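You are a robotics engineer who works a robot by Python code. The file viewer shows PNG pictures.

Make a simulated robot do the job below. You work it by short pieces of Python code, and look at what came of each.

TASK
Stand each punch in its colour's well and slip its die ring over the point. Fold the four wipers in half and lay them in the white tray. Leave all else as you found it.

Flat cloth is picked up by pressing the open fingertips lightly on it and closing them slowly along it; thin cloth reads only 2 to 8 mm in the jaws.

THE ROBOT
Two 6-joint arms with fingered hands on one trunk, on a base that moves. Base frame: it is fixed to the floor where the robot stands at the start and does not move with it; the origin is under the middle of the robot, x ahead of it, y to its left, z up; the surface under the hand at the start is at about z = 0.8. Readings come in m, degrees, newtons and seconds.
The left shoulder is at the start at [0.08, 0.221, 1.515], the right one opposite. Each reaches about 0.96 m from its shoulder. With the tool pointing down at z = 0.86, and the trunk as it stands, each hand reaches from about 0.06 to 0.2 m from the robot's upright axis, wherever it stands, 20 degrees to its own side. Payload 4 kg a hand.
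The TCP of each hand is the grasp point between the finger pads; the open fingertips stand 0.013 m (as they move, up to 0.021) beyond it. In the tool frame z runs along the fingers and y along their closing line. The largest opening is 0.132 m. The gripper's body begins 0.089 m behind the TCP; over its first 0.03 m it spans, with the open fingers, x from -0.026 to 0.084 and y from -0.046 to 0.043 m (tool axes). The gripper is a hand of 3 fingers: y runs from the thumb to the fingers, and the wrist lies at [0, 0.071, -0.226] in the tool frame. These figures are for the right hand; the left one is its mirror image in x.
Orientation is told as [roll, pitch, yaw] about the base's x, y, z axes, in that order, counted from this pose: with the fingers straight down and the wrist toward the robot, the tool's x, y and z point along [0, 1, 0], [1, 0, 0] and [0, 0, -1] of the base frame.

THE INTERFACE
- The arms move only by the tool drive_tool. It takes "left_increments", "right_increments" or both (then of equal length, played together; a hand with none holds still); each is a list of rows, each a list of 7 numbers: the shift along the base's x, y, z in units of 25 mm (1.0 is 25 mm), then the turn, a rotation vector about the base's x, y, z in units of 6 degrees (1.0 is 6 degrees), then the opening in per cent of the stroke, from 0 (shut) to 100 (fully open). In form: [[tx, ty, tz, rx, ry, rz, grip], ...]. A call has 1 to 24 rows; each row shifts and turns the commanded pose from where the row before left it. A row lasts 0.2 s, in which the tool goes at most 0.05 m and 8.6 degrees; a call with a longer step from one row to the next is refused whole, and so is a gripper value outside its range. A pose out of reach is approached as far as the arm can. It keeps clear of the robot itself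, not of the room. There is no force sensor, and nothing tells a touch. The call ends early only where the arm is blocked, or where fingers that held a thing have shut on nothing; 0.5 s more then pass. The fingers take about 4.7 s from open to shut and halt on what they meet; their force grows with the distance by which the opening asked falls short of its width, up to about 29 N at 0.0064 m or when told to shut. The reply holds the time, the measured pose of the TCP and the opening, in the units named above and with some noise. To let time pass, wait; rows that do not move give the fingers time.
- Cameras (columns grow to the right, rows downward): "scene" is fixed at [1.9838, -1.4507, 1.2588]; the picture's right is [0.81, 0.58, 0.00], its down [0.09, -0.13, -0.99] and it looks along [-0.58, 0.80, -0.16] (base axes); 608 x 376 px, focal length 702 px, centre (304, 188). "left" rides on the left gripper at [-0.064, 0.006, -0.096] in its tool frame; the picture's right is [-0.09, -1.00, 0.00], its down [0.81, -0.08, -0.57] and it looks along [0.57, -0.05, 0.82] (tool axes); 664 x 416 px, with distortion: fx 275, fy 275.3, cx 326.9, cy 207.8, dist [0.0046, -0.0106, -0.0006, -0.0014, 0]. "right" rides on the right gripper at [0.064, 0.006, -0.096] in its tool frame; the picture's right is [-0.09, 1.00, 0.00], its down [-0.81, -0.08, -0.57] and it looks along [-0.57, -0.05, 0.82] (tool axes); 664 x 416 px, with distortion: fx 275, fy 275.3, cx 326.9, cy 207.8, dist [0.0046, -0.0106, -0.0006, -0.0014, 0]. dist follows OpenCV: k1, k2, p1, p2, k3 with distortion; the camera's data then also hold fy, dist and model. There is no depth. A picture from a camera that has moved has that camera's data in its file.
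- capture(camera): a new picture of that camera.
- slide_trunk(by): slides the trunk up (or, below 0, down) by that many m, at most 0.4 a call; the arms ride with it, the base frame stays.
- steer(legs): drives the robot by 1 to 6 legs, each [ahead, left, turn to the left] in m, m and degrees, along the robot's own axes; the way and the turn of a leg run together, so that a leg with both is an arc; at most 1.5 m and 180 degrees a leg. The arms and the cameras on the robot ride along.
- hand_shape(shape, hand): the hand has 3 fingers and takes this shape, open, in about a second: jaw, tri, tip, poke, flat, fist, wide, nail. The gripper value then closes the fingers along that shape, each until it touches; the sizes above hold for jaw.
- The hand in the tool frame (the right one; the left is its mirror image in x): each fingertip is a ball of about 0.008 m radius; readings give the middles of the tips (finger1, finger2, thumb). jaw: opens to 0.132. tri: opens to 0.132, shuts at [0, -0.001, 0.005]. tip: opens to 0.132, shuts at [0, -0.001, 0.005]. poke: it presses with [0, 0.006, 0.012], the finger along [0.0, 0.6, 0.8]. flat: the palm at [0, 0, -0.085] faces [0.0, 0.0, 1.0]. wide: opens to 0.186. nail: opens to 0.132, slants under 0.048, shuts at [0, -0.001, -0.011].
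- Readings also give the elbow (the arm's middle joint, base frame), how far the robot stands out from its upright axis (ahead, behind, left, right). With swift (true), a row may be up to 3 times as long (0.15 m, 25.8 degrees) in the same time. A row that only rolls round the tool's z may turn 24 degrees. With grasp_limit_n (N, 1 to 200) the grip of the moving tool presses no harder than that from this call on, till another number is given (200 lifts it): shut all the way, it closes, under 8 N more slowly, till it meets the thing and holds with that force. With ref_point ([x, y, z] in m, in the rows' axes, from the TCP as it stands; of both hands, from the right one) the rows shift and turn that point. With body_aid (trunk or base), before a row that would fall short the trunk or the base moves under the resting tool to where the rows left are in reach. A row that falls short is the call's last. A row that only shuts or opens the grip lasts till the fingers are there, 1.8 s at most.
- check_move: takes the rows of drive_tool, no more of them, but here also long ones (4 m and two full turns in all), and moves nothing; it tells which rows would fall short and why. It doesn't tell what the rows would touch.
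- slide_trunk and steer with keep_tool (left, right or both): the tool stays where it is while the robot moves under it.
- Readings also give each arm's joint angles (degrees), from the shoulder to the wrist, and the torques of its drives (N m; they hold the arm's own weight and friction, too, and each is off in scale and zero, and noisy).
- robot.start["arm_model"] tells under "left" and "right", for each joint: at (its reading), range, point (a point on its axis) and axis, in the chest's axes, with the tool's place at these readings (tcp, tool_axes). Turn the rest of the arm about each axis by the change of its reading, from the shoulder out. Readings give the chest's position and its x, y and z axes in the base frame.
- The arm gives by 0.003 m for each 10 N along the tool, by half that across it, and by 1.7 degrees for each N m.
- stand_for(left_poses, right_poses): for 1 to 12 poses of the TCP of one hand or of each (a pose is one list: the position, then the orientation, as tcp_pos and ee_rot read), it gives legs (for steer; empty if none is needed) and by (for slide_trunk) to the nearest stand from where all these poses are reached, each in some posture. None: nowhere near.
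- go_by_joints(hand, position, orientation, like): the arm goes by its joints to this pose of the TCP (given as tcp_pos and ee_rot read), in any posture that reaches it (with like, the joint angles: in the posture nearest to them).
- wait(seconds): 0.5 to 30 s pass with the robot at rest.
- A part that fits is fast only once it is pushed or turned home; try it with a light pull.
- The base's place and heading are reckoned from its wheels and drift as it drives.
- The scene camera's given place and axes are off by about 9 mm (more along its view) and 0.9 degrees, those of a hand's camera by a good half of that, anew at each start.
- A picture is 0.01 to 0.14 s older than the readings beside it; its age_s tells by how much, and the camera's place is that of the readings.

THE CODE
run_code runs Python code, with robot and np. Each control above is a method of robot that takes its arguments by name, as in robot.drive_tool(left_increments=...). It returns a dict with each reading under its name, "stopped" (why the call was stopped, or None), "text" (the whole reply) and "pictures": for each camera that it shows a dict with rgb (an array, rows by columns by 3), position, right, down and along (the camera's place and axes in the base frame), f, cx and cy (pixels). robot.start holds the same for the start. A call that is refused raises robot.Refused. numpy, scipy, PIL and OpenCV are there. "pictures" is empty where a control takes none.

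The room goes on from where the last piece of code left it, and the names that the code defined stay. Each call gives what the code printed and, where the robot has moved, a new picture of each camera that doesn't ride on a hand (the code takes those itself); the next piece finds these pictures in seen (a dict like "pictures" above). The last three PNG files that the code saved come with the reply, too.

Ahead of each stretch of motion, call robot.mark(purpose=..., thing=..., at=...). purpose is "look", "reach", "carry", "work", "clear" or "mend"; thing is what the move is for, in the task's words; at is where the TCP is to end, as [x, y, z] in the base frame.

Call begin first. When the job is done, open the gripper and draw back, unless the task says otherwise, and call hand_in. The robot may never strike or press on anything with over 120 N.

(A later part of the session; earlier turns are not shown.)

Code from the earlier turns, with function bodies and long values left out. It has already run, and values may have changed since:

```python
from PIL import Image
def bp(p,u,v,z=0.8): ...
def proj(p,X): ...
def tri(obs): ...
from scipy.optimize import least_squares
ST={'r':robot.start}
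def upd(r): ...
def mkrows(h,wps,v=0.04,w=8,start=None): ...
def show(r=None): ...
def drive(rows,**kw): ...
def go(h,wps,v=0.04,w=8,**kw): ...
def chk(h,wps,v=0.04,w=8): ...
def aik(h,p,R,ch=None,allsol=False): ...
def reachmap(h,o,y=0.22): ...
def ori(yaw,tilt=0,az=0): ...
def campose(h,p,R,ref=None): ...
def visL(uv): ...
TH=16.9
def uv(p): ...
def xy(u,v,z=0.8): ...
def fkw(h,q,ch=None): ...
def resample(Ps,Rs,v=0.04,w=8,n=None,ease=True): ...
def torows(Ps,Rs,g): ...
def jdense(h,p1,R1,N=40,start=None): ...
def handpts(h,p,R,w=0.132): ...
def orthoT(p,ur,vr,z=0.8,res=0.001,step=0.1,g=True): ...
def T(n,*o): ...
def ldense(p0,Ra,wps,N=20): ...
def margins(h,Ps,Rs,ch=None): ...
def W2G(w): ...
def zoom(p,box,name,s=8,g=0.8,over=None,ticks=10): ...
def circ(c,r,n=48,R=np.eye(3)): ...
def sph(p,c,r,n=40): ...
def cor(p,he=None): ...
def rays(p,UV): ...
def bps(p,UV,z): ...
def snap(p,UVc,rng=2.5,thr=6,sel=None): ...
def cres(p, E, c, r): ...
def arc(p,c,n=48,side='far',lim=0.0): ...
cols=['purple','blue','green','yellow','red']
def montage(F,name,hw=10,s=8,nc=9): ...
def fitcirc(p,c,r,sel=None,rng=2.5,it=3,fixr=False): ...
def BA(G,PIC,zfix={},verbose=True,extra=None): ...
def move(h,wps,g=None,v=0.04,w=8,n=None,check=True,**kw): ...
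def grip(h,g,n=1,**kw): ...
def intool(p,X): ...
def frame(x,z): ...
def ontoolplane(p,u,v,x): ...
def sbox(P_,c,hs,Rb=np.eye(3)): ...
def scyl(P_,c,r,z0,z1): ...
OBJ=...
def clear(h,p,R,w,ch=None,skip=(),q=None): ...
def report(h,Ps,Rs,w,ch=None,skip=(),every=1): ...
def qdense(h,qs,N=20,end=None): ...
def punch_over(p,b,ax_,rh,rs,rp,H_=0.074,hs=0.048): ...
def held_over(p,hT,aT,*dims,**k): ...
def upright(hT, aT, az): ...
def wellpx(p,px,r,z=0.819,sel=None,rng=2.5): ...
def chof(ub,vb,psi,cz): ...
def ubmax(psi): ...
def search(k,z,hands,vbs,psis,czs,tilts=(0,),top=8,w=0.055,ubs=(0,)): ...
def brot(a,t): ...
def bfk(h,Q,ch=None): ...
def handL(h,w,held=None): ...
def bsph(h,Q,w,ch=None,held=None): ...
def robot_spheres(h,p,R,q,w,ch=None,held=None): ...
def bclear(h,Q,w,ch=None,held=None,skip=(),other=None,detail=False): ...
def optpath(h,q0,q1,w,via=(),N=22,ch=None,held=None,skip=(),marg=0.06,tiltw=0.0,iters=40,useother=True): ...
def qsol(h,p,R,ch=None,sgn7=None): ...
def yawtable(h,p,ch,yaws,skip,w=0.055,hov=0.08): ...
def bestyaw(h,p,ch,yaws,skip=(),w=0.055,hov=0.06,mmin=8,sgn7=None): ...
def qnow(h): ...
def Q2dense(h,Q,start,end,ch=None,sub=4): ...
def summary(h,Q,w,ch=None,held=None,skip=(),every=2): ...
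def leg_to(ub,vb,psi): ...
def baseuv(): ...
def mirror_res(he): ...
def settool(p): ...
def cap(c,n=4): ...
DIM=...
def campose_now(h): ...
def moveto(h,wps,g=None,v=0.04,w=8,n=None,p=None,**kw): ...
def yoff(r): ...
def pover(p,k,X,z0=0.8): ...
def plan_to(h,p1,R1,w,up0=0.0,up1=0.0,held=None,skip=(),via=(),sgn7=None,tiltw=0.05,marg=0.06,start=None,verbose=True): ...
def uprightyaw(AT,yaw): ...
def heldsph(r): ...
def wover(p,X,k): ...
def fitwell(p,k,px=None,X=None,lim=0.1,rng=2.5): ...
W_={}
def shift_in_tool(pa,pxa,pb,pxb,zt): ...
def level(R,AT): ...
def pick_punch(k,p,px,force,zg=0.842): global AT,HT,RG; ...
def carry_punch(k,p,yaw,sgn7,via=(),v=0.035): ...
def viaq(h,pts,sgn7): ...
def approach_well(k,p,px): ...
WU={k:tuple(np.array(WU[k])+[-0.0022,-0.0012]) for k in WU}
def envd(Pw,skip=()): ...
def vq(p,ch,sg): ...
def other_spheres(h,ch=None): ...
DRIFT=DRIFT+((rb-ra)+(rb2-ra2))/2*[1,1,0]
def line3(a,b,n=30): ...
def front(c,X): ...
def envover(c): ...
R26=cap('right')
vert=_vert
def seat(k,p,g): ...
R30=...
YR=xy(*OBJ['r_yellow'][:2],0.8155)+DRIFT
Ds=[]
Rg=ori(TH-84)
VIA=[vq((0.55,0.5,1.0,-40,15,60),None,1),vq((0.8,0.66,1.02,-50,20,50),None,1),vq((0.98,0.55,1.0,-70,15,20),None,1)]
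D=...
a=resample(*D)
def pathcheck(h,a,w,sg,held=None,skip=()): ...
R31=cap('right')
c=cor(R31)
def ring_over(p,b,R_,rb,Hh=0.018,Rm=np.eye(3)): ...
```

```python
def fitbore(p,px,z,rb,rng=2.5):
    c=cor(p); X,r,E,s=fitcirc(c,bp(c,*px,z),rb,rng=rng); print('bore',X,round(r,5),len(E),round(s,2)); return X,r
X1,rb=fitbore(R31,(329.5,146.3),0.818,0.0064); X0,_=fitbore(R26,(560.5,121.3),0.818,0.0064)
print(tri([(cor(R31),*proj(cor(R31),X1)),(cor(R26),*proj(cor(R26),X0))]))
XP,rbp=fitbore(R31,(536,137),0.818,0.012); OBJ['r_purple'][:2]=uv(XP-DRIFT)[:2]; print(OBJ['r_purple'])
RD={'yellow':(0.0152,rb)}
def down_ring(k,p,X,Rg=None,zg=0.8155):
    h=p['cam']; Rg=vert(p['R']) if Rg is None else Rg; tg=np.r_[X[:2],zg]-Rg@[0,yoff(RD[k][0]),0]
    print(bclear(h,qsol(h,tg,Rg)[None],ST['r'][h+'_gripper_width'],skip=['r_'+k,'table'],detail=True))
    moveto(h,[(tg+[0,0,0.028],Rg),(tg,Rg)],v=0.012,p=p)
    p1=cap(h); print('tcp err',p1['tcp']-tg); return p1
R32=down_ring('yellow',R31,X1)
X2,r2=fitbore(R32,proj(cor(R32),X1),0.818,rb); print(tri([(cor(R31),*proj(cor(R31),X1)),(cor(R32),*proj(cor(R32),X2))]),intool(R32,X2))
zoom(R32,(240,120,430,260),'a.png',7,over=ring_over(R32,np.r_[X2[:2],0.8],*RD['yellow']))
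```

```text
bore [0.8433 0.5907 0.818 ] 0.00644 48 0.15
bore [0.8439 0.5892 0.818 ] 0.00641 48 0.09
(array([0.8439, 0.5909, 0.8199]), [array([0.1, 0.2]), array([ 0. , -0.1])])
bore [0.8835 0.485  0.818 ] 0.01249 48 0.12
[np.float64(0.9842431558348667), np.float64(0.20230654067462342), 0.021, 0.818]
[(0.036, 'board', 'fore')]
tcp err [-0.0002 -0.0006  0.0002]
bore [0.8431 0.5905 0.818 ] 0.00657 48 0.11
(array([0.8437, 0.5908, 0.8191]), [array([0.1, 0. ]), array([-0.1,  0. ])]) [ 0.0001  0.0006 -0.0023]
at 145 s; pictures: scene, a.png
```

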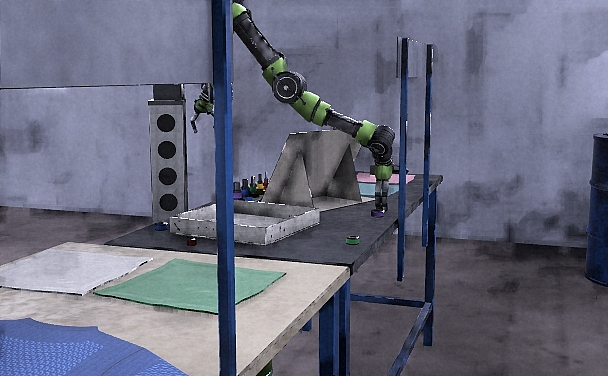

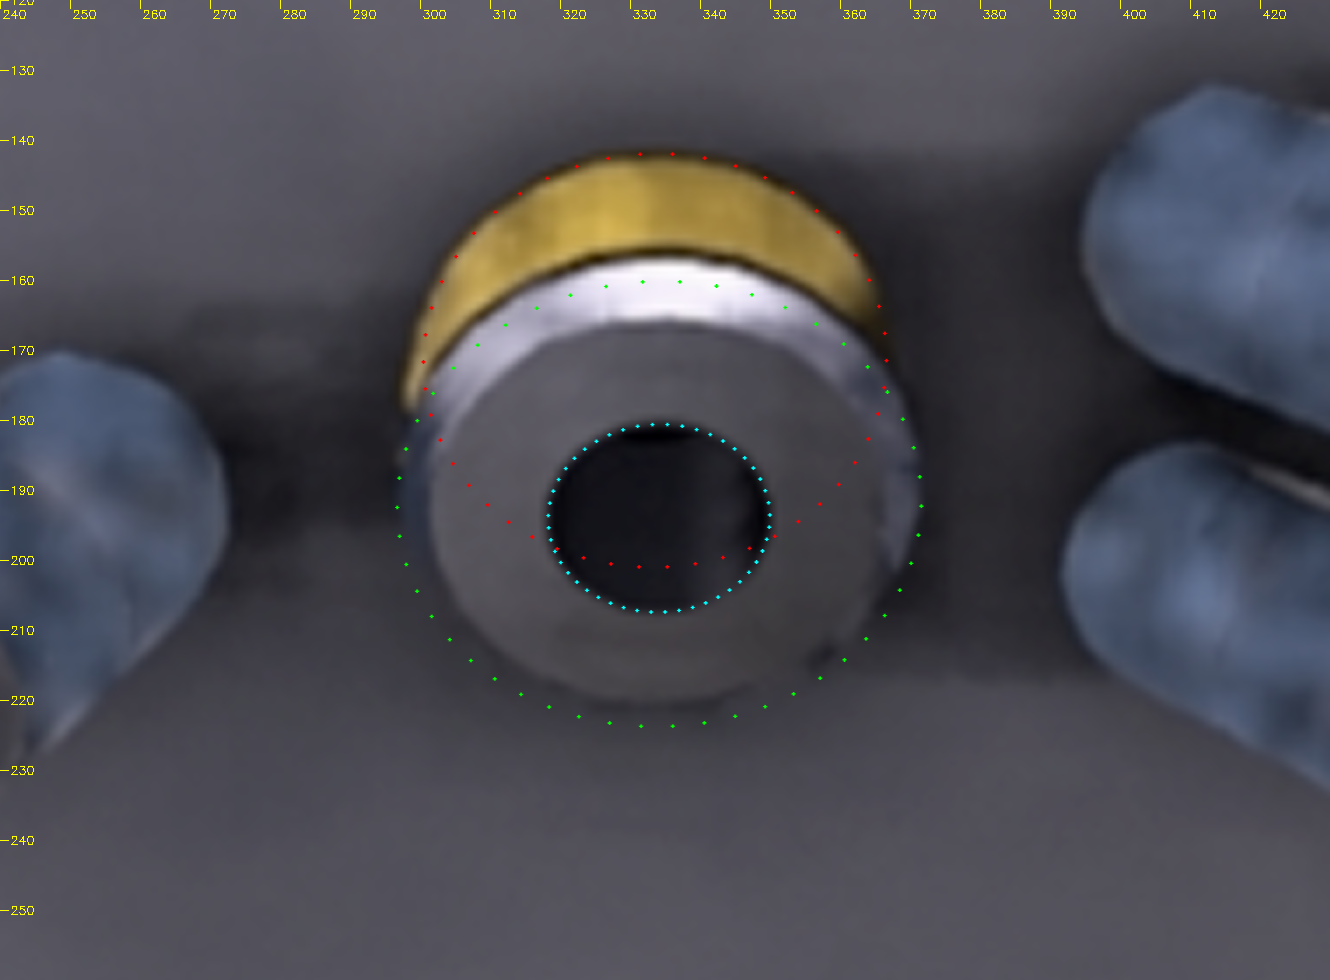

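```python
def cres3(c,E,C,Rm,r):
    d=rays(c,E); o=c['position']; n=Rm[:,2]; X=o+d*(((C-o)@n)/(d@n))[:,None]; v=X-C; dn=np.linalg.norm(v,axis=1); Y=C+v/dn[:,None]*r
    return np.linalg.norm(np.atleast_2d(proj(c,Y))-E,axis=1)*np.sign(dn-r)
def arcsel(c,C,Rm,lo,n=48):
    t=np.linspace(0,2*np.pi,n,endpoint=False); d=c['position']-C; d=np.array([d@Rm[:,0],d@Rm[:,1]]); d/=np.linalg.norm(d)
    return np.cos(t)*d[0]+np.sin(t)*d[1]>lo
def fingermask(c,E,p):
    ok=np.ones(len(E),bool)
    for t in p['tips']:
        for dy in [0,0.008]:
            C=p['tcp']+p['R']@(t+[0,np.sign(t[1])*dy,-dy]); u_=proj(c,C); rr=0.0095/np.linalg.norm(C-c['position'])*275
            ok&=np.linalg.norm(E-u_,axis=1)>rr
    return ok
def ring_model(p,X,R_,rb):
    # edges (radius, depth under the top face, arc) learnt from the ring lying on the table
    c=cor(p); M=[(rb,0,-2),(R_-0.0019,0,-0.3),(R_,0.0027,0.35),(R_,0.017,0.35)]; out=[]
    for i,(r,dz,lo) in enumerate(M):
        for it in range(3):
            C=X-[0,0,dz]; E=snap(c,proj(c,circ(C,r)),2.5 if it==0 else 1.2,sel=arcsel(c,C,np.eye(3),lo))
            if i<2: s=least_squares(lambda x:cres3(c,E,C,np.eye(3),x[0]),[r],loss='soft_l1',f_scale=0.3,x_scale=0.001); r=s.x[0]
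            else: s=least_squares(lambda x:cres3(c,E,X-[0,0,x[0]],np.eye(3),r),[dz],loss='soft_l1',f_scale=0.3,x_scale=0.001); dz=s.x[0]
        out.append((r,dz,lo)); print('  edge',i,round(r,5),round(dz,5),len(E),np.sqrt(np.mean(s.fun**2)).round(2))
    return out
def ring_fit(p,M,C0,a0,rng=3,zprior=0.0006):
    # C0, a0: top centre and axis in the tool frame
    c=cor(p); x=np.zeros(5)
    def get(x):
        a=a0+[x[3],x[4],0]; a/=np.linalg.norm(a); return C0+x[:3],a
    for it in range(4):
        Ct,at=get(x); Cw=p['tcp']+p['R']@Ct; Rm=frame(p['R'][:,0],p['R']@at); Es=[]
        for i,(r,dz,lo) in enumerate(M):
            C=Cw-Rm[:,2]*dz; E=snap(c,proj(c,circ(C,r,R=Rm)),rng if it==0 else 1.3,sel=arcsel(c,C,Rm,lo))
            Es.append(E if i==0 or len(E)==0 else E[fingermask(c,E,p)])
        def f(x):
            Ct,at=get(x); Cw=p['tcp']+p['R']@Ct; Rm=frame(p['R'][:,0],p['R']@at)
            return np.concatenate([cres3(c,E,Cw-Rm[:,2]*dz,Rm,r) for E,(r,dz,lo) in zip(Es,M) if len(E)>1]+[[x[2]/zprior*0.5,x[3]/0.05*0.5,x[4]/0.05*0.5]])
        s=least_squares(f,x,loss='soft_l1',f_scale=0.3,x_scale=[1e-3]*3+[0.02]*2); x=s.x
    Ct,at=get(x); print('ring in tool',Ct,at,'n',[len(E) for E in Es],'rms',np.sqrt(np.mean(s.fun**2)).round(2)); return Ct,at
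def ring_tool_over(p,M,Ct,at):
    c=cor(p); Cw=p['tcp']+p['R']@Ct; Rm=frame(p['R'][:,0],p['R']@at)
    return [(proj(c,circ(Cw-Rm[:,2]*dz,r,R=Rm)[arcsel(c,Cw,Rm,lo)]),col) for (r,dz,lo),col in zip(M,[(0,255,255),(0,255,0),(255,0,0),(255,0,255)])]
RZ=0.819
def take_ring(k,p,force=10):
    global RM,CTt,ATt
    h=p['cam']; X,rb=fitbore(p,proj(cor(p),p['tcp']+p['R']@[0,0.0008,-0.003]),RZ,RD[k][1],rng=4); RM=ring_model(p,X,RD[k][0],rb)
    CTt=intool(p,X); ATt=p['R'].T@[0,0,1]; print(CTt)
    grip(h,0,grasp_limit_n=force); print(ST['r'][h+'_fingertips'],ST['r'][h+'_gripper_width'])
    p2=cap(h); CTt,ATt=ring_fit(p2,RM,CTt,ATt); a_=zoom(p2,(270,120,400,250),None,6,over=ring_tool_over(p2,RM,CTt,ATt))
    robot.mark(purpose='carry',thing=k+' die ring',at=(xy(*WU[k],0.873)+DRIFT).tolist())
    drive({h:[[0,0,z,0,0,0,0] for z in (0.15,0.3,0.4,0.4)]}); show()
    p3=cap(h); CTt,ATt=ring_fit(p3,RM,CTt,ATt); b_=zoom(p3,(270,120,400,250),None,6,over=ring_tool_over(p3,RM,CTt,ATt))
    Image.fromarray(np.hstack([a_,b_])).save('a.png'); OBJ.pop('r_'+k); return p3
R33=take_ring('yellow',R32)
```

```text
bore [0.8437 0.5907 0.819 ] 0.0065 48 0.11
  edge 0 0.0065 0 48 0.12
  edge 1 0.01301 0 26 0.35
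  edge 2 0.0152 0.00194 18 0.2
  edge 3 0.0152 0.01652 19 0.19
[ 0.0008  0.0006 -0.0033]
[[0.0119, 0.0187, 0.0057], [-0.0121, 0.0179, 0.0045], [-0.0004, -0.0208, 0.0039]] 0.023
ring in tool [ 0.0009  0.0008 -0.0035] [ 0.0074  0.0268 -0.9996] n [48, 18, 11, 15] rms 0.22
t 148.4 stopped None base [0.1905, 0.3974, 43.9] chest z 1.5145
  left [-0.3608, 0.9782, 0.995] [18.7, -8.4, 56.9] w 0.0787 q [92.6, 21.8, 0.0, 80.7, -34.4, -92.0, -75.9]
  right [0.8417, 0.5898, 0.8458] [0.1, 0.2, -66.7] w 0.0214 q [17.8, 26.3, 0.0, 49.0, 41.5, -77.1, 82.3]
ring in tool [ 0.001   0.0009 -0.0031] [ 0.0187  0.0156 -0.9997] n [46, 16, 12, 15] rms 0.2
at 148 s; pictures: scene, a.png
```

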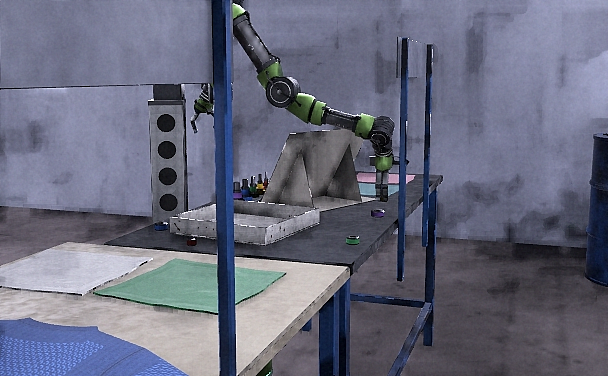

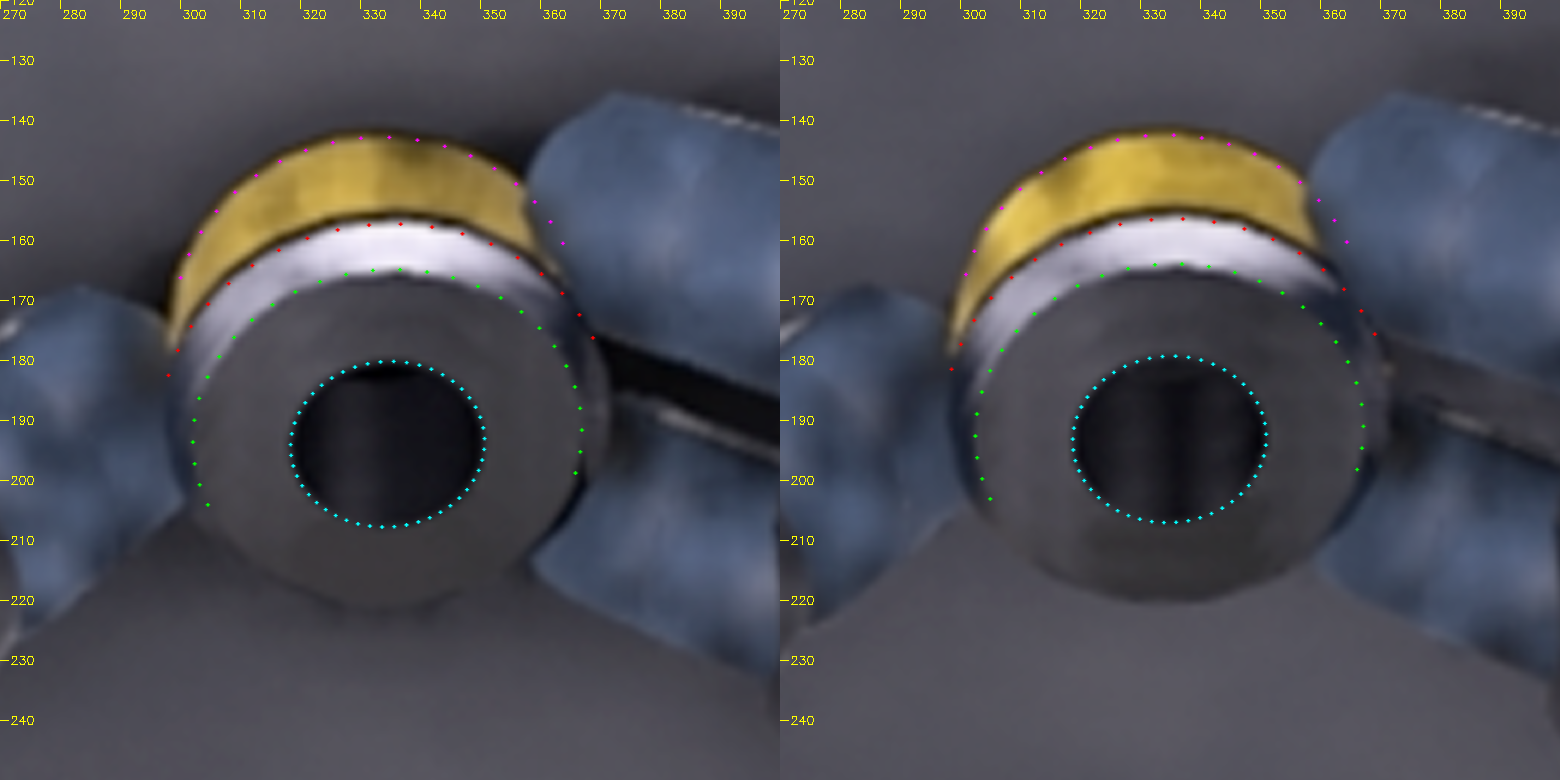

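```python
def carry_ring(k,p,yaw,sgn7,via=(),v=0.04,up0=0.015,marg=0.05):
    h=p['cam']; Rp=uprightyaw(ATt,yaw); hov=xy(*WU[k],0.885)+DRIFT-Rp@[0.018,0.001,0.045]
    D=plan_to(h,hov,Rp,0.03,up0=up0,up1=0.012,held=[(0.005,RD[k][0])],sgn7=sgn7,start=(p['tcp'],p['R']),via=via,marg=marg,tiltw=0.03)
    a=resample(*D,v=v,w=7.5); pc=pathcheck(h,a,0.03,sgn7,held=[(0.005,RD[k][0])]); print(len(a[0]),'min',min(pc[2:-1]),'end',pc[-1]); return a,min(pc[2:-1])[0]
VIA=[vq((0.98,0.55,1.0,-70,15,20),None,1),vq((0.8,0.66,1.02,-50,20,50),None,1),vq((0.6,0.55,1.0,-40,15,60),None,1)]
a,mc=carry_ring('yellow',R33,-15,1,via=VIA,up0=0.03)
```

```text
[0.976 0.315 0.876] tilt 0 (0.031, 'board', 'fore') 34
   [0.97  0.452 0.897] tilt 4 (0.054, 'posts', 'wrist') 39
   [0.926 0.568 0.933] tilt 8 (0.044, 'board', 'neck') 33
   [0.846 0.622 0.952] tilt 9 (0.048, 'board', 'knuck') 33
   [0.752 0.612 0.955] tilt 9 (0.061, 'board', 'fing') 23
   [0.656 0.563 0.955] tilt 7 (0.049, 'gusset1', 'knuck') 17
   [0.566 0.487 0.953] tilt 4 (0.074, 'p_red', 'tip') 14
   [0.479 0.399 0.942] tilt 1 (0.039, 'p_yellow', 'held') 16
  min (0.031, 'board', 'fore') joint margin 13.6
24 min (0.038, 'board', 'fore') end (0.027, 'p_yellow', 'held')
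at 148 s; pictures: none, as the robot has not moved
```

```python
drive({'right':torows(*a,0)}); show()
R34=cap('right',6); CTt,ATt=ring_fit(R34,RM,CTt,ATt)
PT=0.8845
zoom(R34,(280,60,400,240),'a.png',7,over=ring_tool_over(R34,RM,CTt,ATt)+pover(R34,'yellow',xy(*WU['yellow'])+DRIFT,0.809))
```

```text
t 153.6 stopped None base [0.1905, 0.3974, 43.9] chest z 1.5145
  left [-0.3616, 0.9782, 0.9947] [18.7, -8.4, 56.9] w 0.0787 q [92.6, 21.8, 0.0, 80.8, -34.5, -92.0, -75.9]
  right [0.3404, 0.5253, 0.9302] [1.2, -1.1, 1.8] w 0.023 q [-44.4, -23.9, 0.0, 120.4, 39.2, -96.3, 90.5]
ring in tool [ 0.0009  0.0004 -0.0039] [ 0.0028  0.0066 -1.    ] n [43, 20, 12, 15] rms 0.25
at 154 s; pictures: scene, a.png
```

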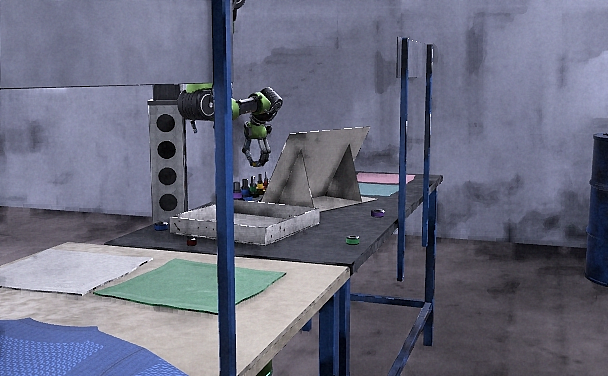

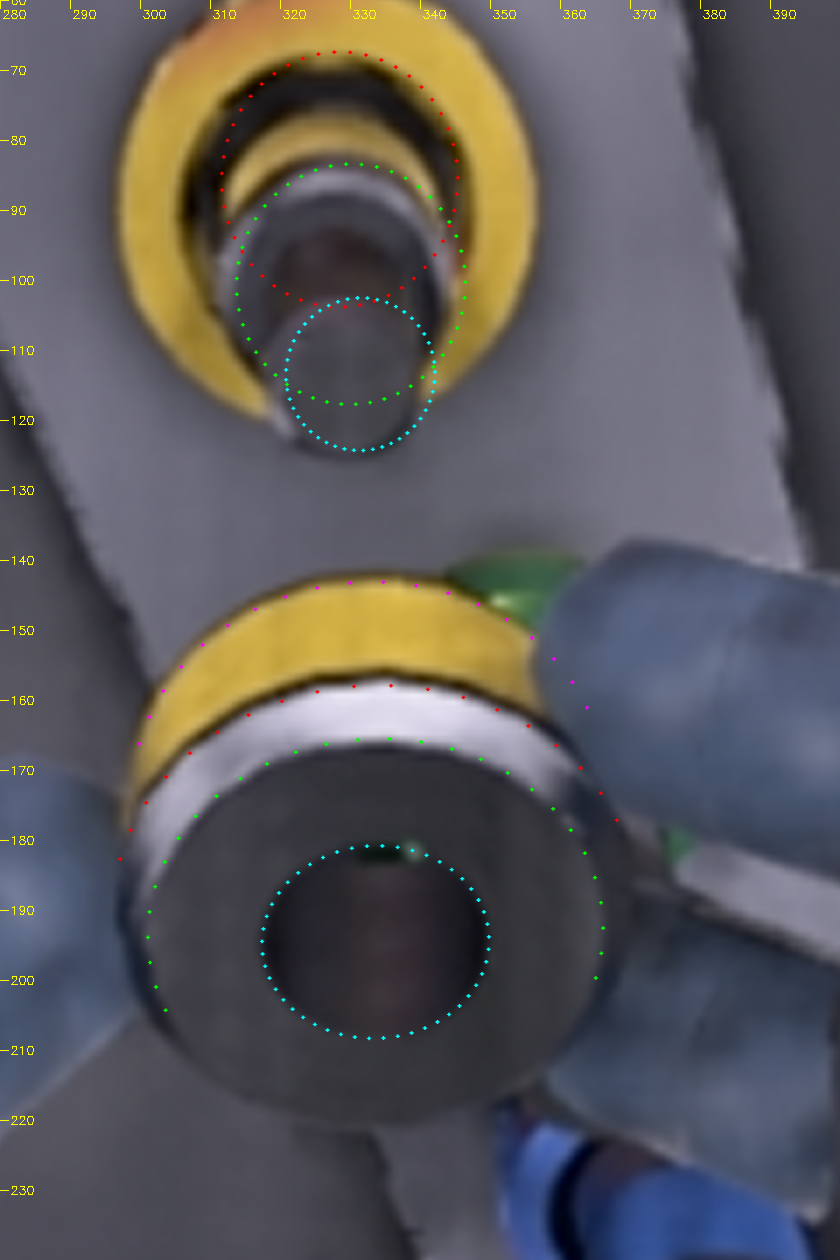

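```python
def enh(p,lo=30,hi=130):
    q=dict(p); q['rgb']=np.clip((p['rgb'].astype(float)-lo)/(hi-lo)*255,0,255).astype(np.uint8); return q
Wy=fitwell(R34,'yellow',px=(326.8,90),lim=0.4)
c=cor(R34); Xp=bp(c,329.2,113.7,PT); print(Xp,Xp-Wy)
def point_over(p,k,X,PT=0.8845):
    c=cor(p); rh,rs,rp=DIM[k]
    return [(proj(c,circ(np.r_[X[:2],PT],rp-0.0013)),(0,255,255)),(proj(c,circ(np.r_[X[:2],PT-0.0013],rp)),(255,0,255)),(proj(c,circ(np.r_[X[:2],PT-0.0293],rs)),(0,255,0))]
DIM['yellow']=(0.0125,0.0098,0.0058)
Image.fromarray(np.hstack([zoom(enh(R34),(300,65,360,135),None,13,g=1),zoom(enh(R34),(300,65,360,135),None,13,g=1,over=point_over(R34,'yellow',Xp))])).save('a.png')
```

```text
well yellow [0.3414 0.5441 0.822 ] n [30, 27] rms 0.37
[0.3419 0.545  0.8845] [0.0005 0.0009 0.0625]
at 154 s; pictures: a.png
```

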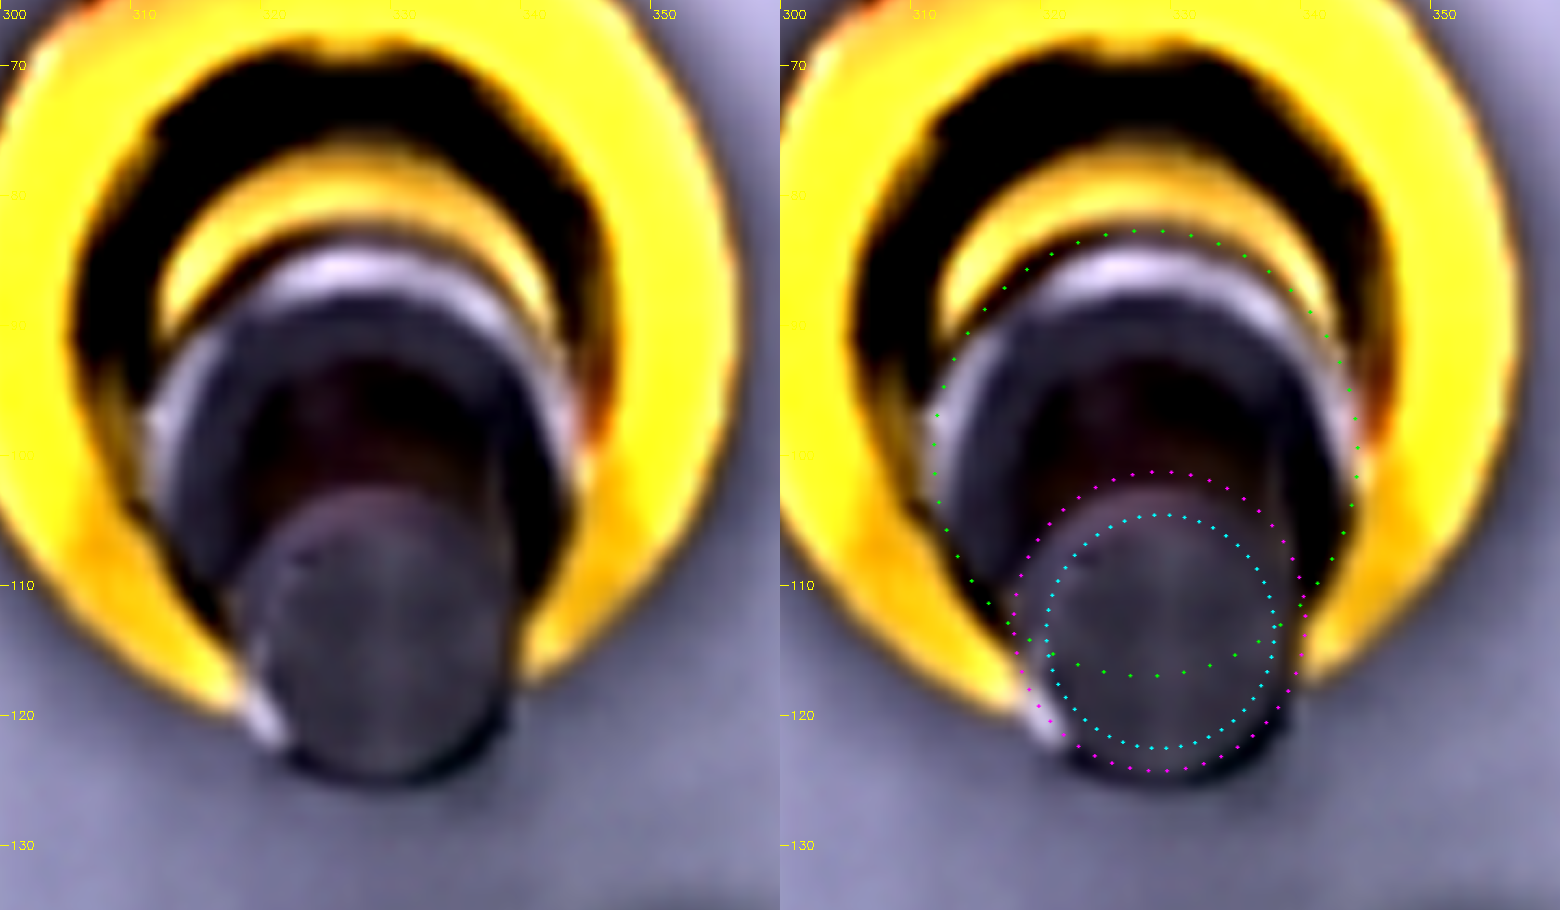

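```python
def ring_onto(k,p,px,depth=0.004):
    global CTt,ATt,XPt
    h=p['cam']; XPt=bp(cor(p),*px,PT); Rp=level(p['R'],ATt); bot=CTt-ATt*0.018
    tg=XPt-Rp@bot
    moveto(h,[(tg+[0,0,0.012],Rp),(tg+[0,0,0.004],Rp)],v=0.009,p=p)
    p1=cap(h,6); CTt,ATt=ring_fit(p1,RM,CTt,ATt); b=p1['tcp']+p1['R']@(CTt-ATt*0.018); print('ring bottom - point top',b-XPt,'axis',p1['R']@ATt)
    ov=ring_tool_over(p1,RM,CTt,ATt)+point_over(p1,k,XPt)[2:]+wover(p1,W_[k],k)
    zoom(p1,(280,80,400,240),'a.png',7,over=ov); return p1
W_['yellow']=Wy
R35=ring_onto('yellow',R34,(328.8,114.8))
```

```text
ring in tool [ 0.0008  0.0003 -0.0039] [-0.0066  0.0044 -1.    ] n [46, 20, 12, 14] rms 0.25
ring bottom - point top [-0.0001  0.0001  0.0043] axis [-0.0015 -0.0135  0.9999]
at 155 s; pictures: scene, a.png
```

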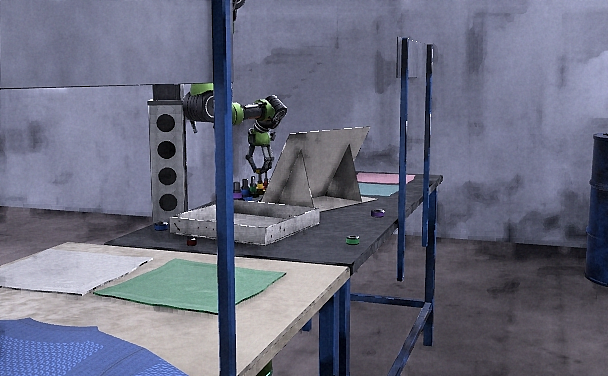

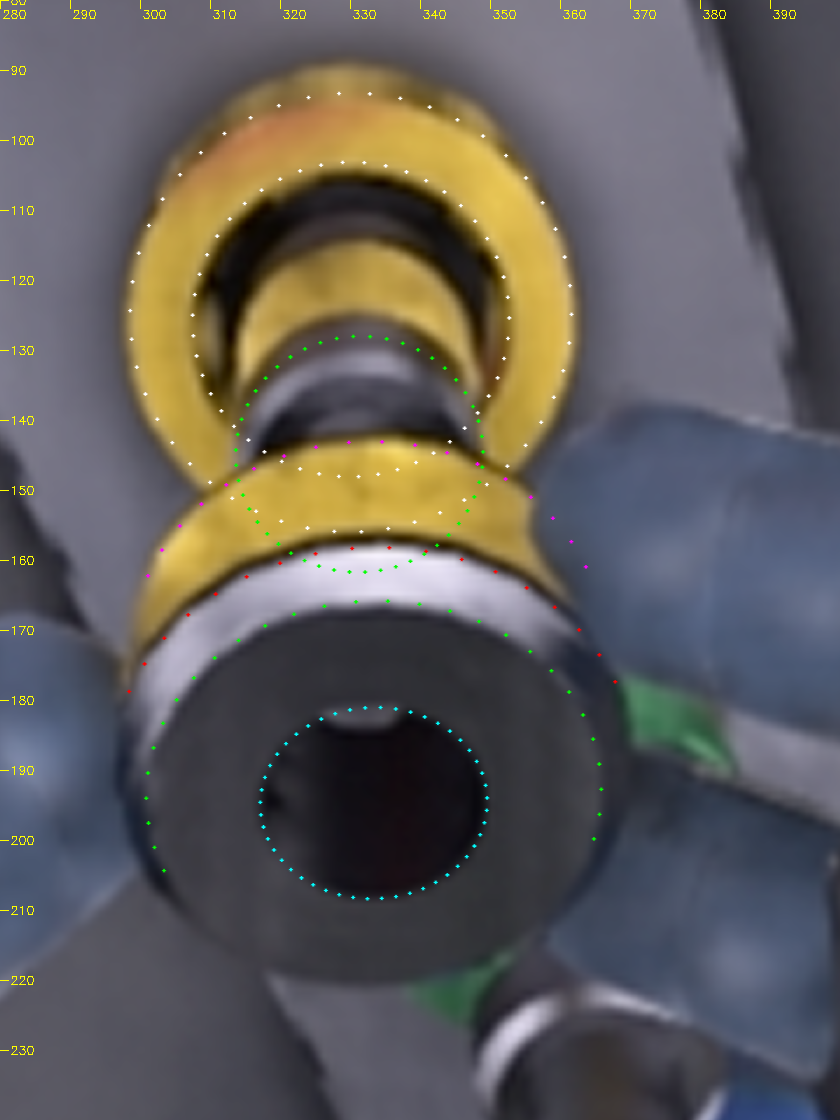

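```python
def ring_down(k,p,depth,refit=True):
    global CTt,ATt,XPt
    h=p['cam']
    if refit:
        Wn=fitwell(p,k,X=W_[k],lim=0.0); d=(Wn-W_[k]); print('shift',d); XPt=XPt+d; W_[k]=Wn
    tg=XPt-p['R']@(CTt-ATt*0.018); z0=p['tcp'][2]
    wps=[(np.r_[tg[:2],z0-0.002],p['R']),(tg-[0,0,depth],p['R'])] if refit else [(np.r_[p['tcp'][:2],tg[2]-depth],p['R'])]
    moveto(h,wps,v=0.004 if refit else 0.006,p=p); print(ST['r'][h+'_fingertips'])
    p1=cap(h,6); CTt,ATt=ring_fit(p1,RM,CTt,ATt); b=p1['tcp']+p1['R']@(CTt-ATt*0.018); print('ring bottom - point top',b-XPt,'axis',p1['R']@ATt)
    ov=ring_tool_over(p1,RM,CTt,ATt)+point_over(p1,k,XPt)[:1]+wover(p1,W_[k],k)
    zoom(p1,(280,80,400,240),'a.png',7,over=ov); return p1
R36=ring_down('yellow',R35,0.008)
```

```text
well yellow [0.3415 0.5435 0.822 ] n [24, 24] rms 0.3
shift [ 0.     -0.0006  0.    ]
[[0.0123, 0.0182, 0.0052], [-0.0124, 0.0173, 0.0052], [0.0001, -0.0215, 0.0047]]
ring in tool [ 0.0009  0.0003 -0.0039] [-0.003   0.0064 -1.    ] n [36, 21, 12, 14] rms 0.31
ring bottom - point top [ 0.0005 -0.0001 -0.0078] axis [ 0.0002 -0.0096  1.    ]
at 157 s; pictures: scene, a.png
```

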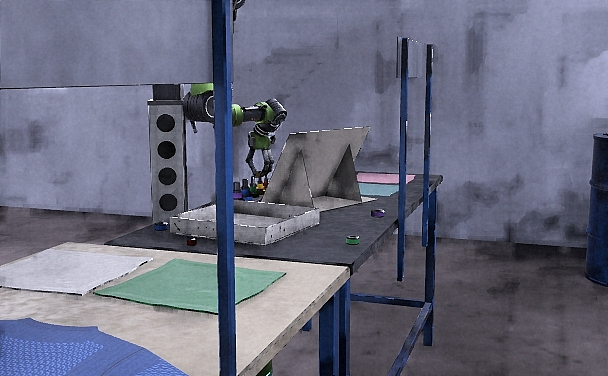

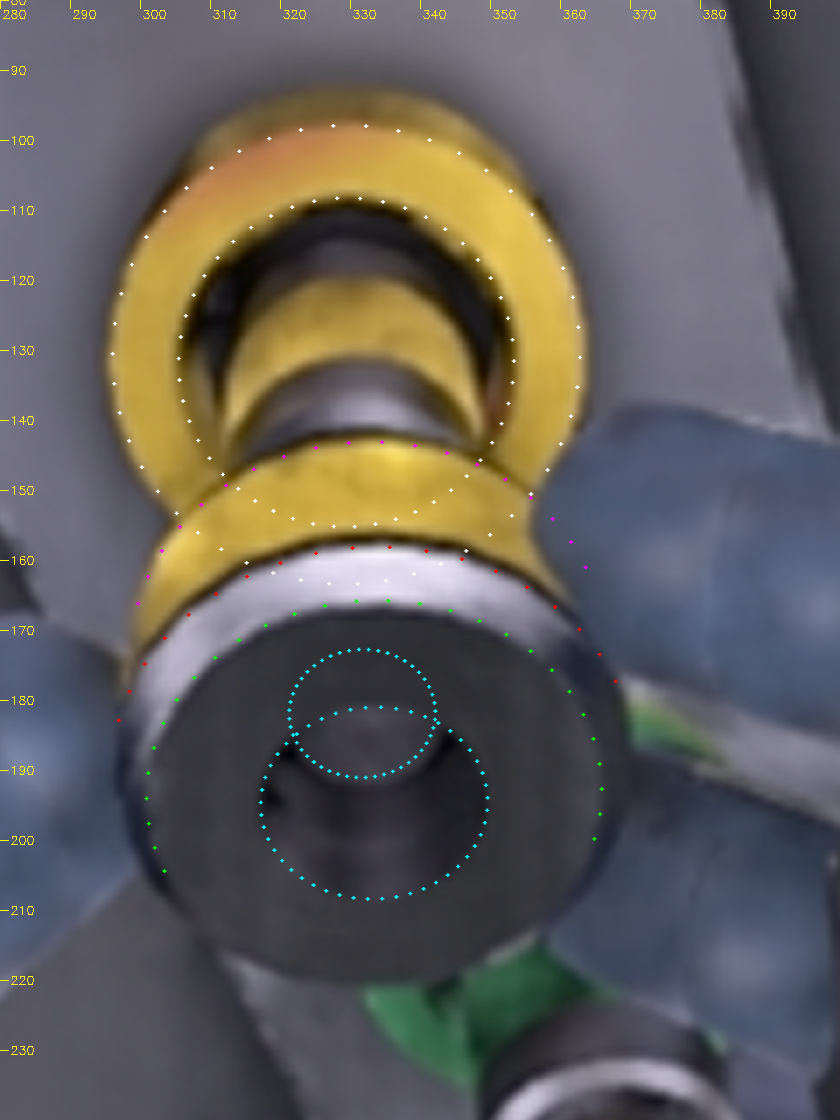

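```python
def ring_finish(k,p,g):
    p1=ring_down(k,p,0.0265,refit=False); a_=zoom(p1,(270,100,400,260),None,6)
    robot.mark(purpose='clear',thing=k+' die ring',at=p1['tcp'].tolist())
    grip(p['cam'],g); show(); p2=cap(p['cam'],6)
    X,r=fitbore(p2,proj(cor(p2),XPt-[0,0,0.0095]),PT-0.0095,RD[k][1]); print('bore - point',X-XPt)
    b_=zoom(p2,(270,100,400,260),None,6,over=point_over(p2,k,XPt)[:1]+ring_over(p2,XPt-[0,0,0.0275],*RD[k]))
    Image.fromarray(np.hstack([a_,b_])).save('a.png'); OBJ['p_'+k][2]=RD[k][0]; return p2
R37=ring_finish('yellow',R36,38)
```

```text
[[0.0123, 0.0182, 0.0052], [-0.0124, 0.0173, 0.0052], [0.0001, -0.0215, 0.0047]]
ring in tool [ 0.0006  0.0004 -0.0044] [ 0.0121  0.0104 -0.9999] n [25, 19, 12, 14] rms 0.28
ring bottom - point top [ 0.0003 -0.0004 -0.0238] axis [0.0046 0.0051 1.    ]
t 159.8 stopped None base [0.1905, 0.3974, 43.9] chest z 1.5145
  left [-0.3615, 0.9778, 0.9949] [18.7, -8.4, 56.9] w 0.0787 q [92.6, 21.7, 0.0, 80.9, -34.5, -92.1, -75.9]
  right [0.3417, 0.5429, 0.8712] [0.4, -0.5, 1.7] w 0.0506 q [-43.6, -19.9, 0.0, 107.6, 39.5, -90.7, 84.9]
bore [0.3418 0.5432 0.875 ] 0.00584 15 0.5
bore - point [ 0.0001 -0.0007 -0.0095]
at 160 s; pictures: scene, a.png
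```

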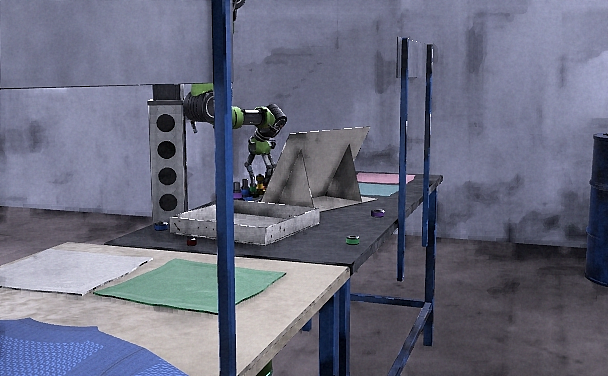

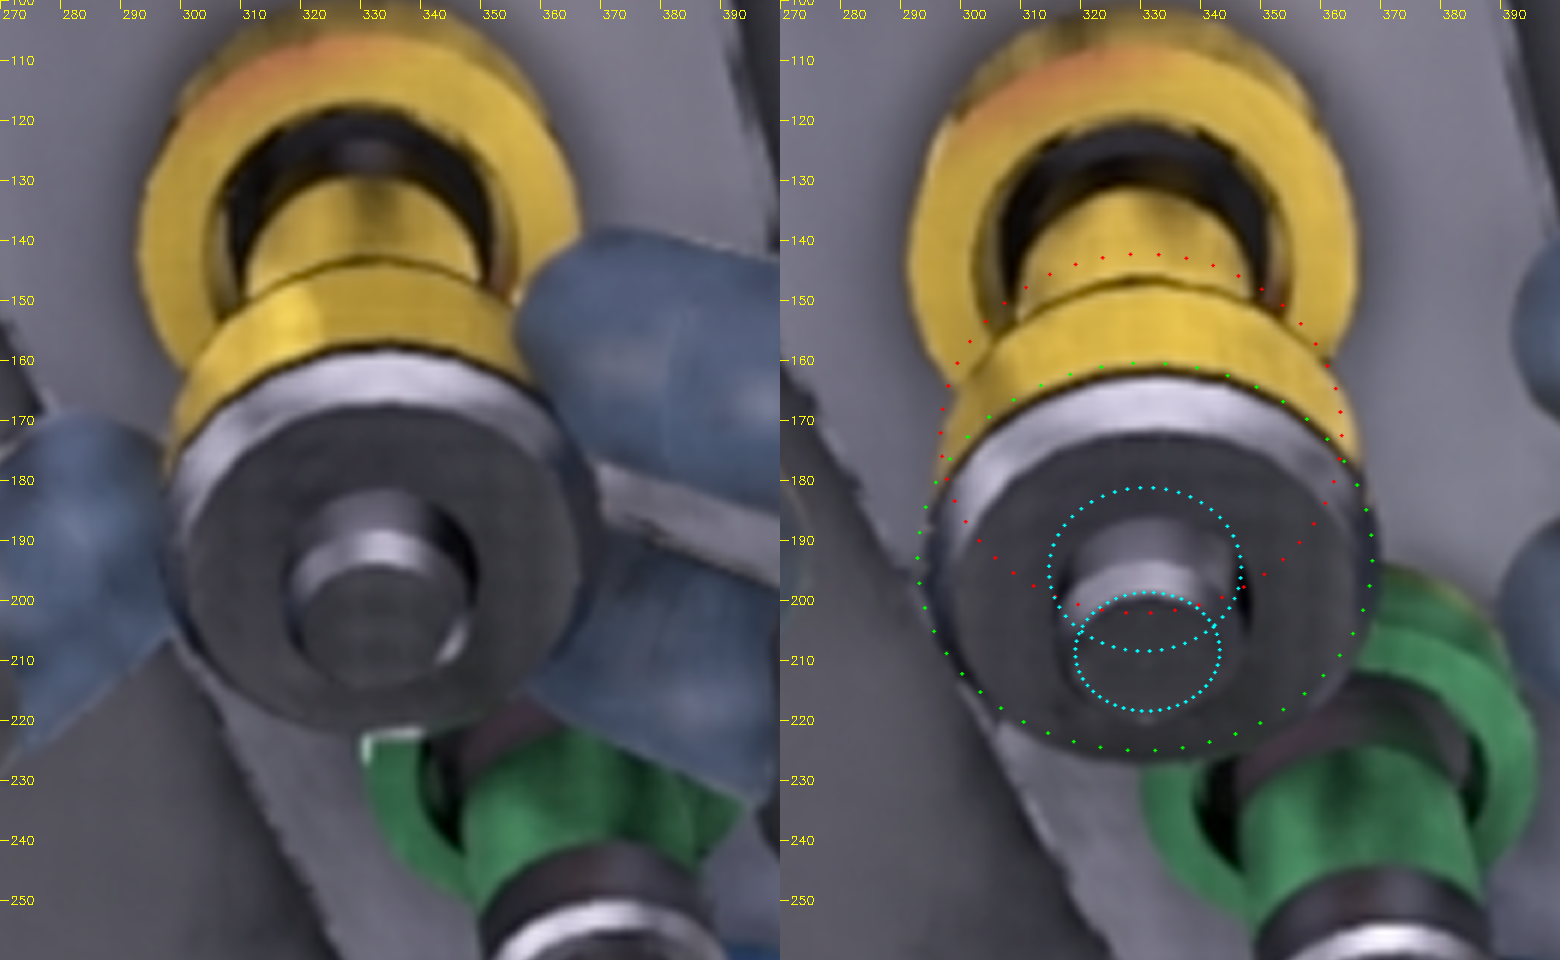

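```python
RD['purple']=(0.0215,0.0123)
PR=xy(*OBJ['r_purple'][:2],0.8155)+DRIFT
for yaw in [60,70,80,90,100,110]:
    m,q=aik('right',PR,ori(TH+yaw)); m2,_=aik('right',PR+[0,0,0.07],ori(TH+yaw)); print(yaw,round(m,1),round(m2,1),None if q is None else (q.round(0),bclear('right',q[None],0.062,skip=['r_purple','table','board'],detail=True),bclear('right',q[None],0.062,skip=['r_purple','table','posts'],detail=True)))
for yaw in [140,160,180,200]:
  for z in [0.87,0.94]:
    m,q=aik('right',xy(*WU['purple'],z)+DRIFT,ori(TH+yaw)); print(yaw,z,round(m),q.round(0),bclear('right',q[None],0.06,skip=['table','rack','p_purple','gusset0'],detail=True))
```

```text
60 -99 12.0 None
70 -99 15.1 None
80 -99 19.0 None
90 24.6 23.6 (array([ 15.,  36.,   0.,  27., -40., -76., -63.]), [(0.035, 'posts', 'palm')], [(0.045, 'board', 'fore')])
100 33.5 28.7 (array([ 14.,  31.,   0.,  35., -42., -74., -72.]), [(0.032, 'posts', 'palm')], [(0.026, 'board', 'fore')])
110 39.8 34.1 (array([ 14.,  27.,   0.,  42., -43., -69., -81.]), [(0.029, 'posts', 'palm')], [(0.015, 'board', 'fore')])
140 0.87 5 [ -81.  -43.    0.  119.  -22. -110.  -34.] [(0.017, 'p_blue', 'fing')]
140 0.94 -4 [ -81.  -46.    0.  132.  -23. -119.  -38.] [(0.05, 'p_blue', 'tip')]
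160 0.87 9 [ -93.  -45.    0.  120.  -26. -106.  -40.] [(0.034, 'p_blue', 'fing')]
160 0.94 0 [ -93.  -48.    0.  133.  -27. -115.  -44.] [(0.057, 'p_blue', 'tip')]
180 0.87 1 [ 73. -65.   0. 120.  52. -36.  96.] [(-0.006, 'column', 'elbow')]
180 0.94 0 [-107.  -51.    0.  133.  -30. -110.  -49.] [(0.066, 'p_blue', 'tip')]
200 0.87 3 [ 56. -63.   0. 121.  50. -40.  97.] [(-0.087, 'column', 'elbow')]
200 0.94 -4 [ 56. -70.   0. 134.  44. -44. 104.] [(-0.09, 'column', 'elbow')]
at 160 s; pictures: none, as the robot has not moved
```

```python
for psi,vb,cz in [(20,0.2,1.5145),(20,0.24,1.5145),(27,0.2,1.5145),(27,0.24,1.5145),(27,0.17,1.5145),(20,0.22,1.49)]:
    ub=ubmax(psi); ch=chof(ub,vb,psi,cz)
    print(psi,round(ub,3),vb,cz,[(k,bestyaw('right',xy(*OBJ[k][:2],0.8155)+DRIFT,ch,range(60,200,5),skip=[k],sgn7=-1,w=0.06)) for k in ['r_purple','r_green']],
      [(k,bestyaw('right',xy(*WU[k],0.87)+DRIFT,ch,[170,180,190,200],skip=['p_'+k,'gusset0'],hov=0.07,mmin=5)) for k in ['purple','green']])
for ub,vb,psi in [(0.12,0.15,10),(0.15,0.15,10),(0.12,0.2,20),(0.1,0.2,10),(0.08,0.24,20)]:
    ch=chof(ub,vb,psi,1.5145)
    print(ub,vb,psi,[(k,bestyaw('right',xy(*OBJ[k][:2],0.8155)+DRIFT,ch,range(0,200,10),skip=[k],sgn7=-1,w=0.06)) for k in ['r_blue','r_red']],
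      [(k,bestyaw('right',xy(*WU[k],0.87)+DRIFT,ch,[170,180,190],skip=['p_'+k,'gusset0'],hov=0.07,mmin=5)) for k in ['blue','red']])
```

```text
20 0.315 0.2 1.5145 [('r_purple', (125, 23, 0.019, 'posts')), ('r_green', (145, 16, 0.129, 'tray'))] [('purple', (190, 18, 0.053, 'p_blue')), ('green', (180, 11, 0.042, 'p_yell'))]
20 0.315 0.24 1.5145 [('r_purple', (110, 21, 0.028, 'posts')), ('r_green', (140, 19, 0.13, 'tray'))] [('purple', (190, 18, 0.053, 'p_blue')), ('green', (180, 11, 0.042, 'p_yell'))]
27 0.298 0.2 1.5145 [('r_purple', (115, 22, 0.027, 'posts')), ('r_green', (140, 21, 0.13, 'tray'))] [('purple', (190, 17, 0.053, 'p_blue')), ('green', (180, 11, 0.042, 'p_yell'))]
27 0.298 0.24 1.5145 [('r_purple', (100, 19, 0.032, 'posts')), ('r_green', (140, 16, 0.13, 'tray'))] [('purple', (190, 17, 0.053, 'p_blue')), ('green', (180, 10, 0.042, 'p_yell'))]
27 0.298 0.17 1.5145 [('r_purple', (125, 21, 0.019, 'posts')), ('r_green', (145, 17, 0.129, 'tray'))] [('purple', (190, 17, 0.053, 'p_blue')), ('green', (180, 11, 0.042, 'p_yell'))]
20 0.315 0.22 1.49 [('r_purple', (100, 21, 0.031, 'posts')), ('r_green', (140, 19, 0.13, 'tray'))] [('purple', (190, 15, 0.053, 'p_blue')), ('green', (190, 15, 0.037, 'p_blue'))]
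0.12 0.15 10 [('r_blue', (70, 27, 0.02, 'tray')), ('r_red', (30, 11, 0.025, 'tray'))] [('blue', (180, 34, 0.045, 'p_purp')), ('red', (170, 29, 0.041, 'p_yell'))]
0.15 0.15 10 [('r_blue', (60, 23, 0.007, 'column')), ('r_red', (30, 10, 0.025, 'tray'))] [('blue', (180, 32, 0.045, 'p_purp')), ('red', (170, 30, 0.041, 'p_yell'))]
0.12 0.2 20 [('r_blue', (90, 35, 0.036, 'tray')), ('r_red', (10, 9, 0.037, 'tray'))] [('blue', (180, 34, 0.045, 'p_gree')), ('red', (170, 25, 0.041, 'p_yell'))]
0.1 0.2 10 [('r_blue', (90, 38, 0.035, 'column')), ('r_red', (30, 17, 0.025, 'tray'))] [('blue', (180, 38, 0.046, 'p_purp')), ('red', (170, 31, 0.041, 'p_yell'))]
0.08 0.24 20 [('r_blue', (90, 41, 0.036, 'tray')), ('r_red', (120, 13, 0.019, 'tray'))] [('blue', (180, 33, 0.045, 'p_gree')), ('red', (170, 28, 0.041, 'p_yell'))]
at 160 s; pictures: none, as the robot has not moved
```

```python
SD=(0.298,0.24,27,1.5145)
pl=R37['tcp']+[0,0,0.075]
robot.mark(purpose='clear',thing='yellow die ring',at=pl.tolist())
moveto('right',[(pl,R37['R'])],v=0.025,p=R37)
R38=cap('right'); Wa=fitwell(R38,'green',X=xy(*WU['green'])+DRIFT,lim=-0.2)
robot.mark(purpose='reach',thing='purple die ring',at=PR.tolist())
r=upd(robot.steer(legs=[leg_to(*SD[:3])])); show(); print(baseuv())
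R39=cap('right'); zoom(R39,(0,0,664,416),'a.png',2,over=sum([wover(R39,xy(*WU[k])+DRIFT,k) for k in cols],[]),ticks=50)
Rg=ori(TH+100)
VIA=[np.array([-10,-38,0,135,20,-90,40.]),np.array([40,-15,0,120,-15,-95,-30.]),vq((0.88,0.0,0.96,100),None,-1)]
D=plan_to('right',PR+[0,0,0.05],Rg,0.062,up1=0.02,sgn7=-1,start=(R39['tcp'],R39['R']),via=VIA,marg=0.05,tiltw=0.0)
a=resample(*D); print(len(a[0])); print(pathcheck('right',a,0.062,None))
```

```text
well green [0.3616 0.4808 0.822 ] n [20, 20] rms 0.37
t 163.2 stopped None base [0.2159, 0.3212, 43.7] chest z 1.5145
  left [-0.3369, 0.9038, 0.9937] [18.6, -8.4, 56.9] w 0.0787 q [92.6, 21.8, 0.0, 80.8, -34.5, -92.0, -75.9]
  right [0.3657, 0.4688, 0.9458] [0.1, -0.5, 1.7] w 0.0506 q [-43.8, -20.2, 0.0, 120.4, 40.2, -100.2, 93.1]
(array([0.2979, 0.2397]), 26.8)
   [0.485 0.337 0.946] tilt 0 (0.053, 'p_green', 'tip') 14
   [0.539 0.222 0.989] tilt 33 (0.044, 'gusset0', 'tip') 9
   [0.629 0.137 1.048] tilt 62 (0.047, 'board', 'tip') 7
   [0.703 0.097 1.103] tilt 76 (0.047, 'board', 'tip') 8
   [0.787 0.122 1.124] tilt 66 (0.05, 'board', 'cam') 8
   [0.883 0.159 1.095] tilt 46 (0.048, 'board', 'cam') 8
   [0.958 0.193 1.007] tilt 21 (0.054, 'board', 'fore') 9
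   [0.985 0.202 0.886] tilt 0 (0.032, 'posts', 'palm') 26
  min (0.032, 'posts', 'palm') joint margin 6.6
28
[(0.053, 'p_green', 'tip'), (0.054, 'p_green', 'tip'), (0.056, 'p_blue', 'tip'), (0.058, 'p_blue', 'tip'), (0.051, 'gusset0', 'fing'), (0.043, 'gusset0', 'tip'), (0.049, 'gusset0', 'tip'), (0.065, 'gusset0', 'tip'), (0.054, 'board', 'tip'), (0.045, 'board', 'tip'), (0.038, 'board', 'tip'), (0.042, 'board', 'tip'), (0.048, 'board', 'tip'), (0.049, 'board', 'tip'), (0.05, 'board', 'fing'), (0.05, 'board', 'cam'), (0.047, 'board', 'cam'), (0.046, 'board', 'cam'), (0.047, 'board', 'cam'), (0.05, 'board', 'cam'), (0.057, 'board', 'cam'), (0.066, 'board', 'cam'), (0.058, 'board', 'fore'), (0.049, 'board', 'fore'), (0.044, 'board', 'fore'), (0.042, 'posts', 'palm'), (0.032, 'posts', 'palm'), (0.032, 'posts', 'palm')]
at 163 s; pictures: scene, a.png
```

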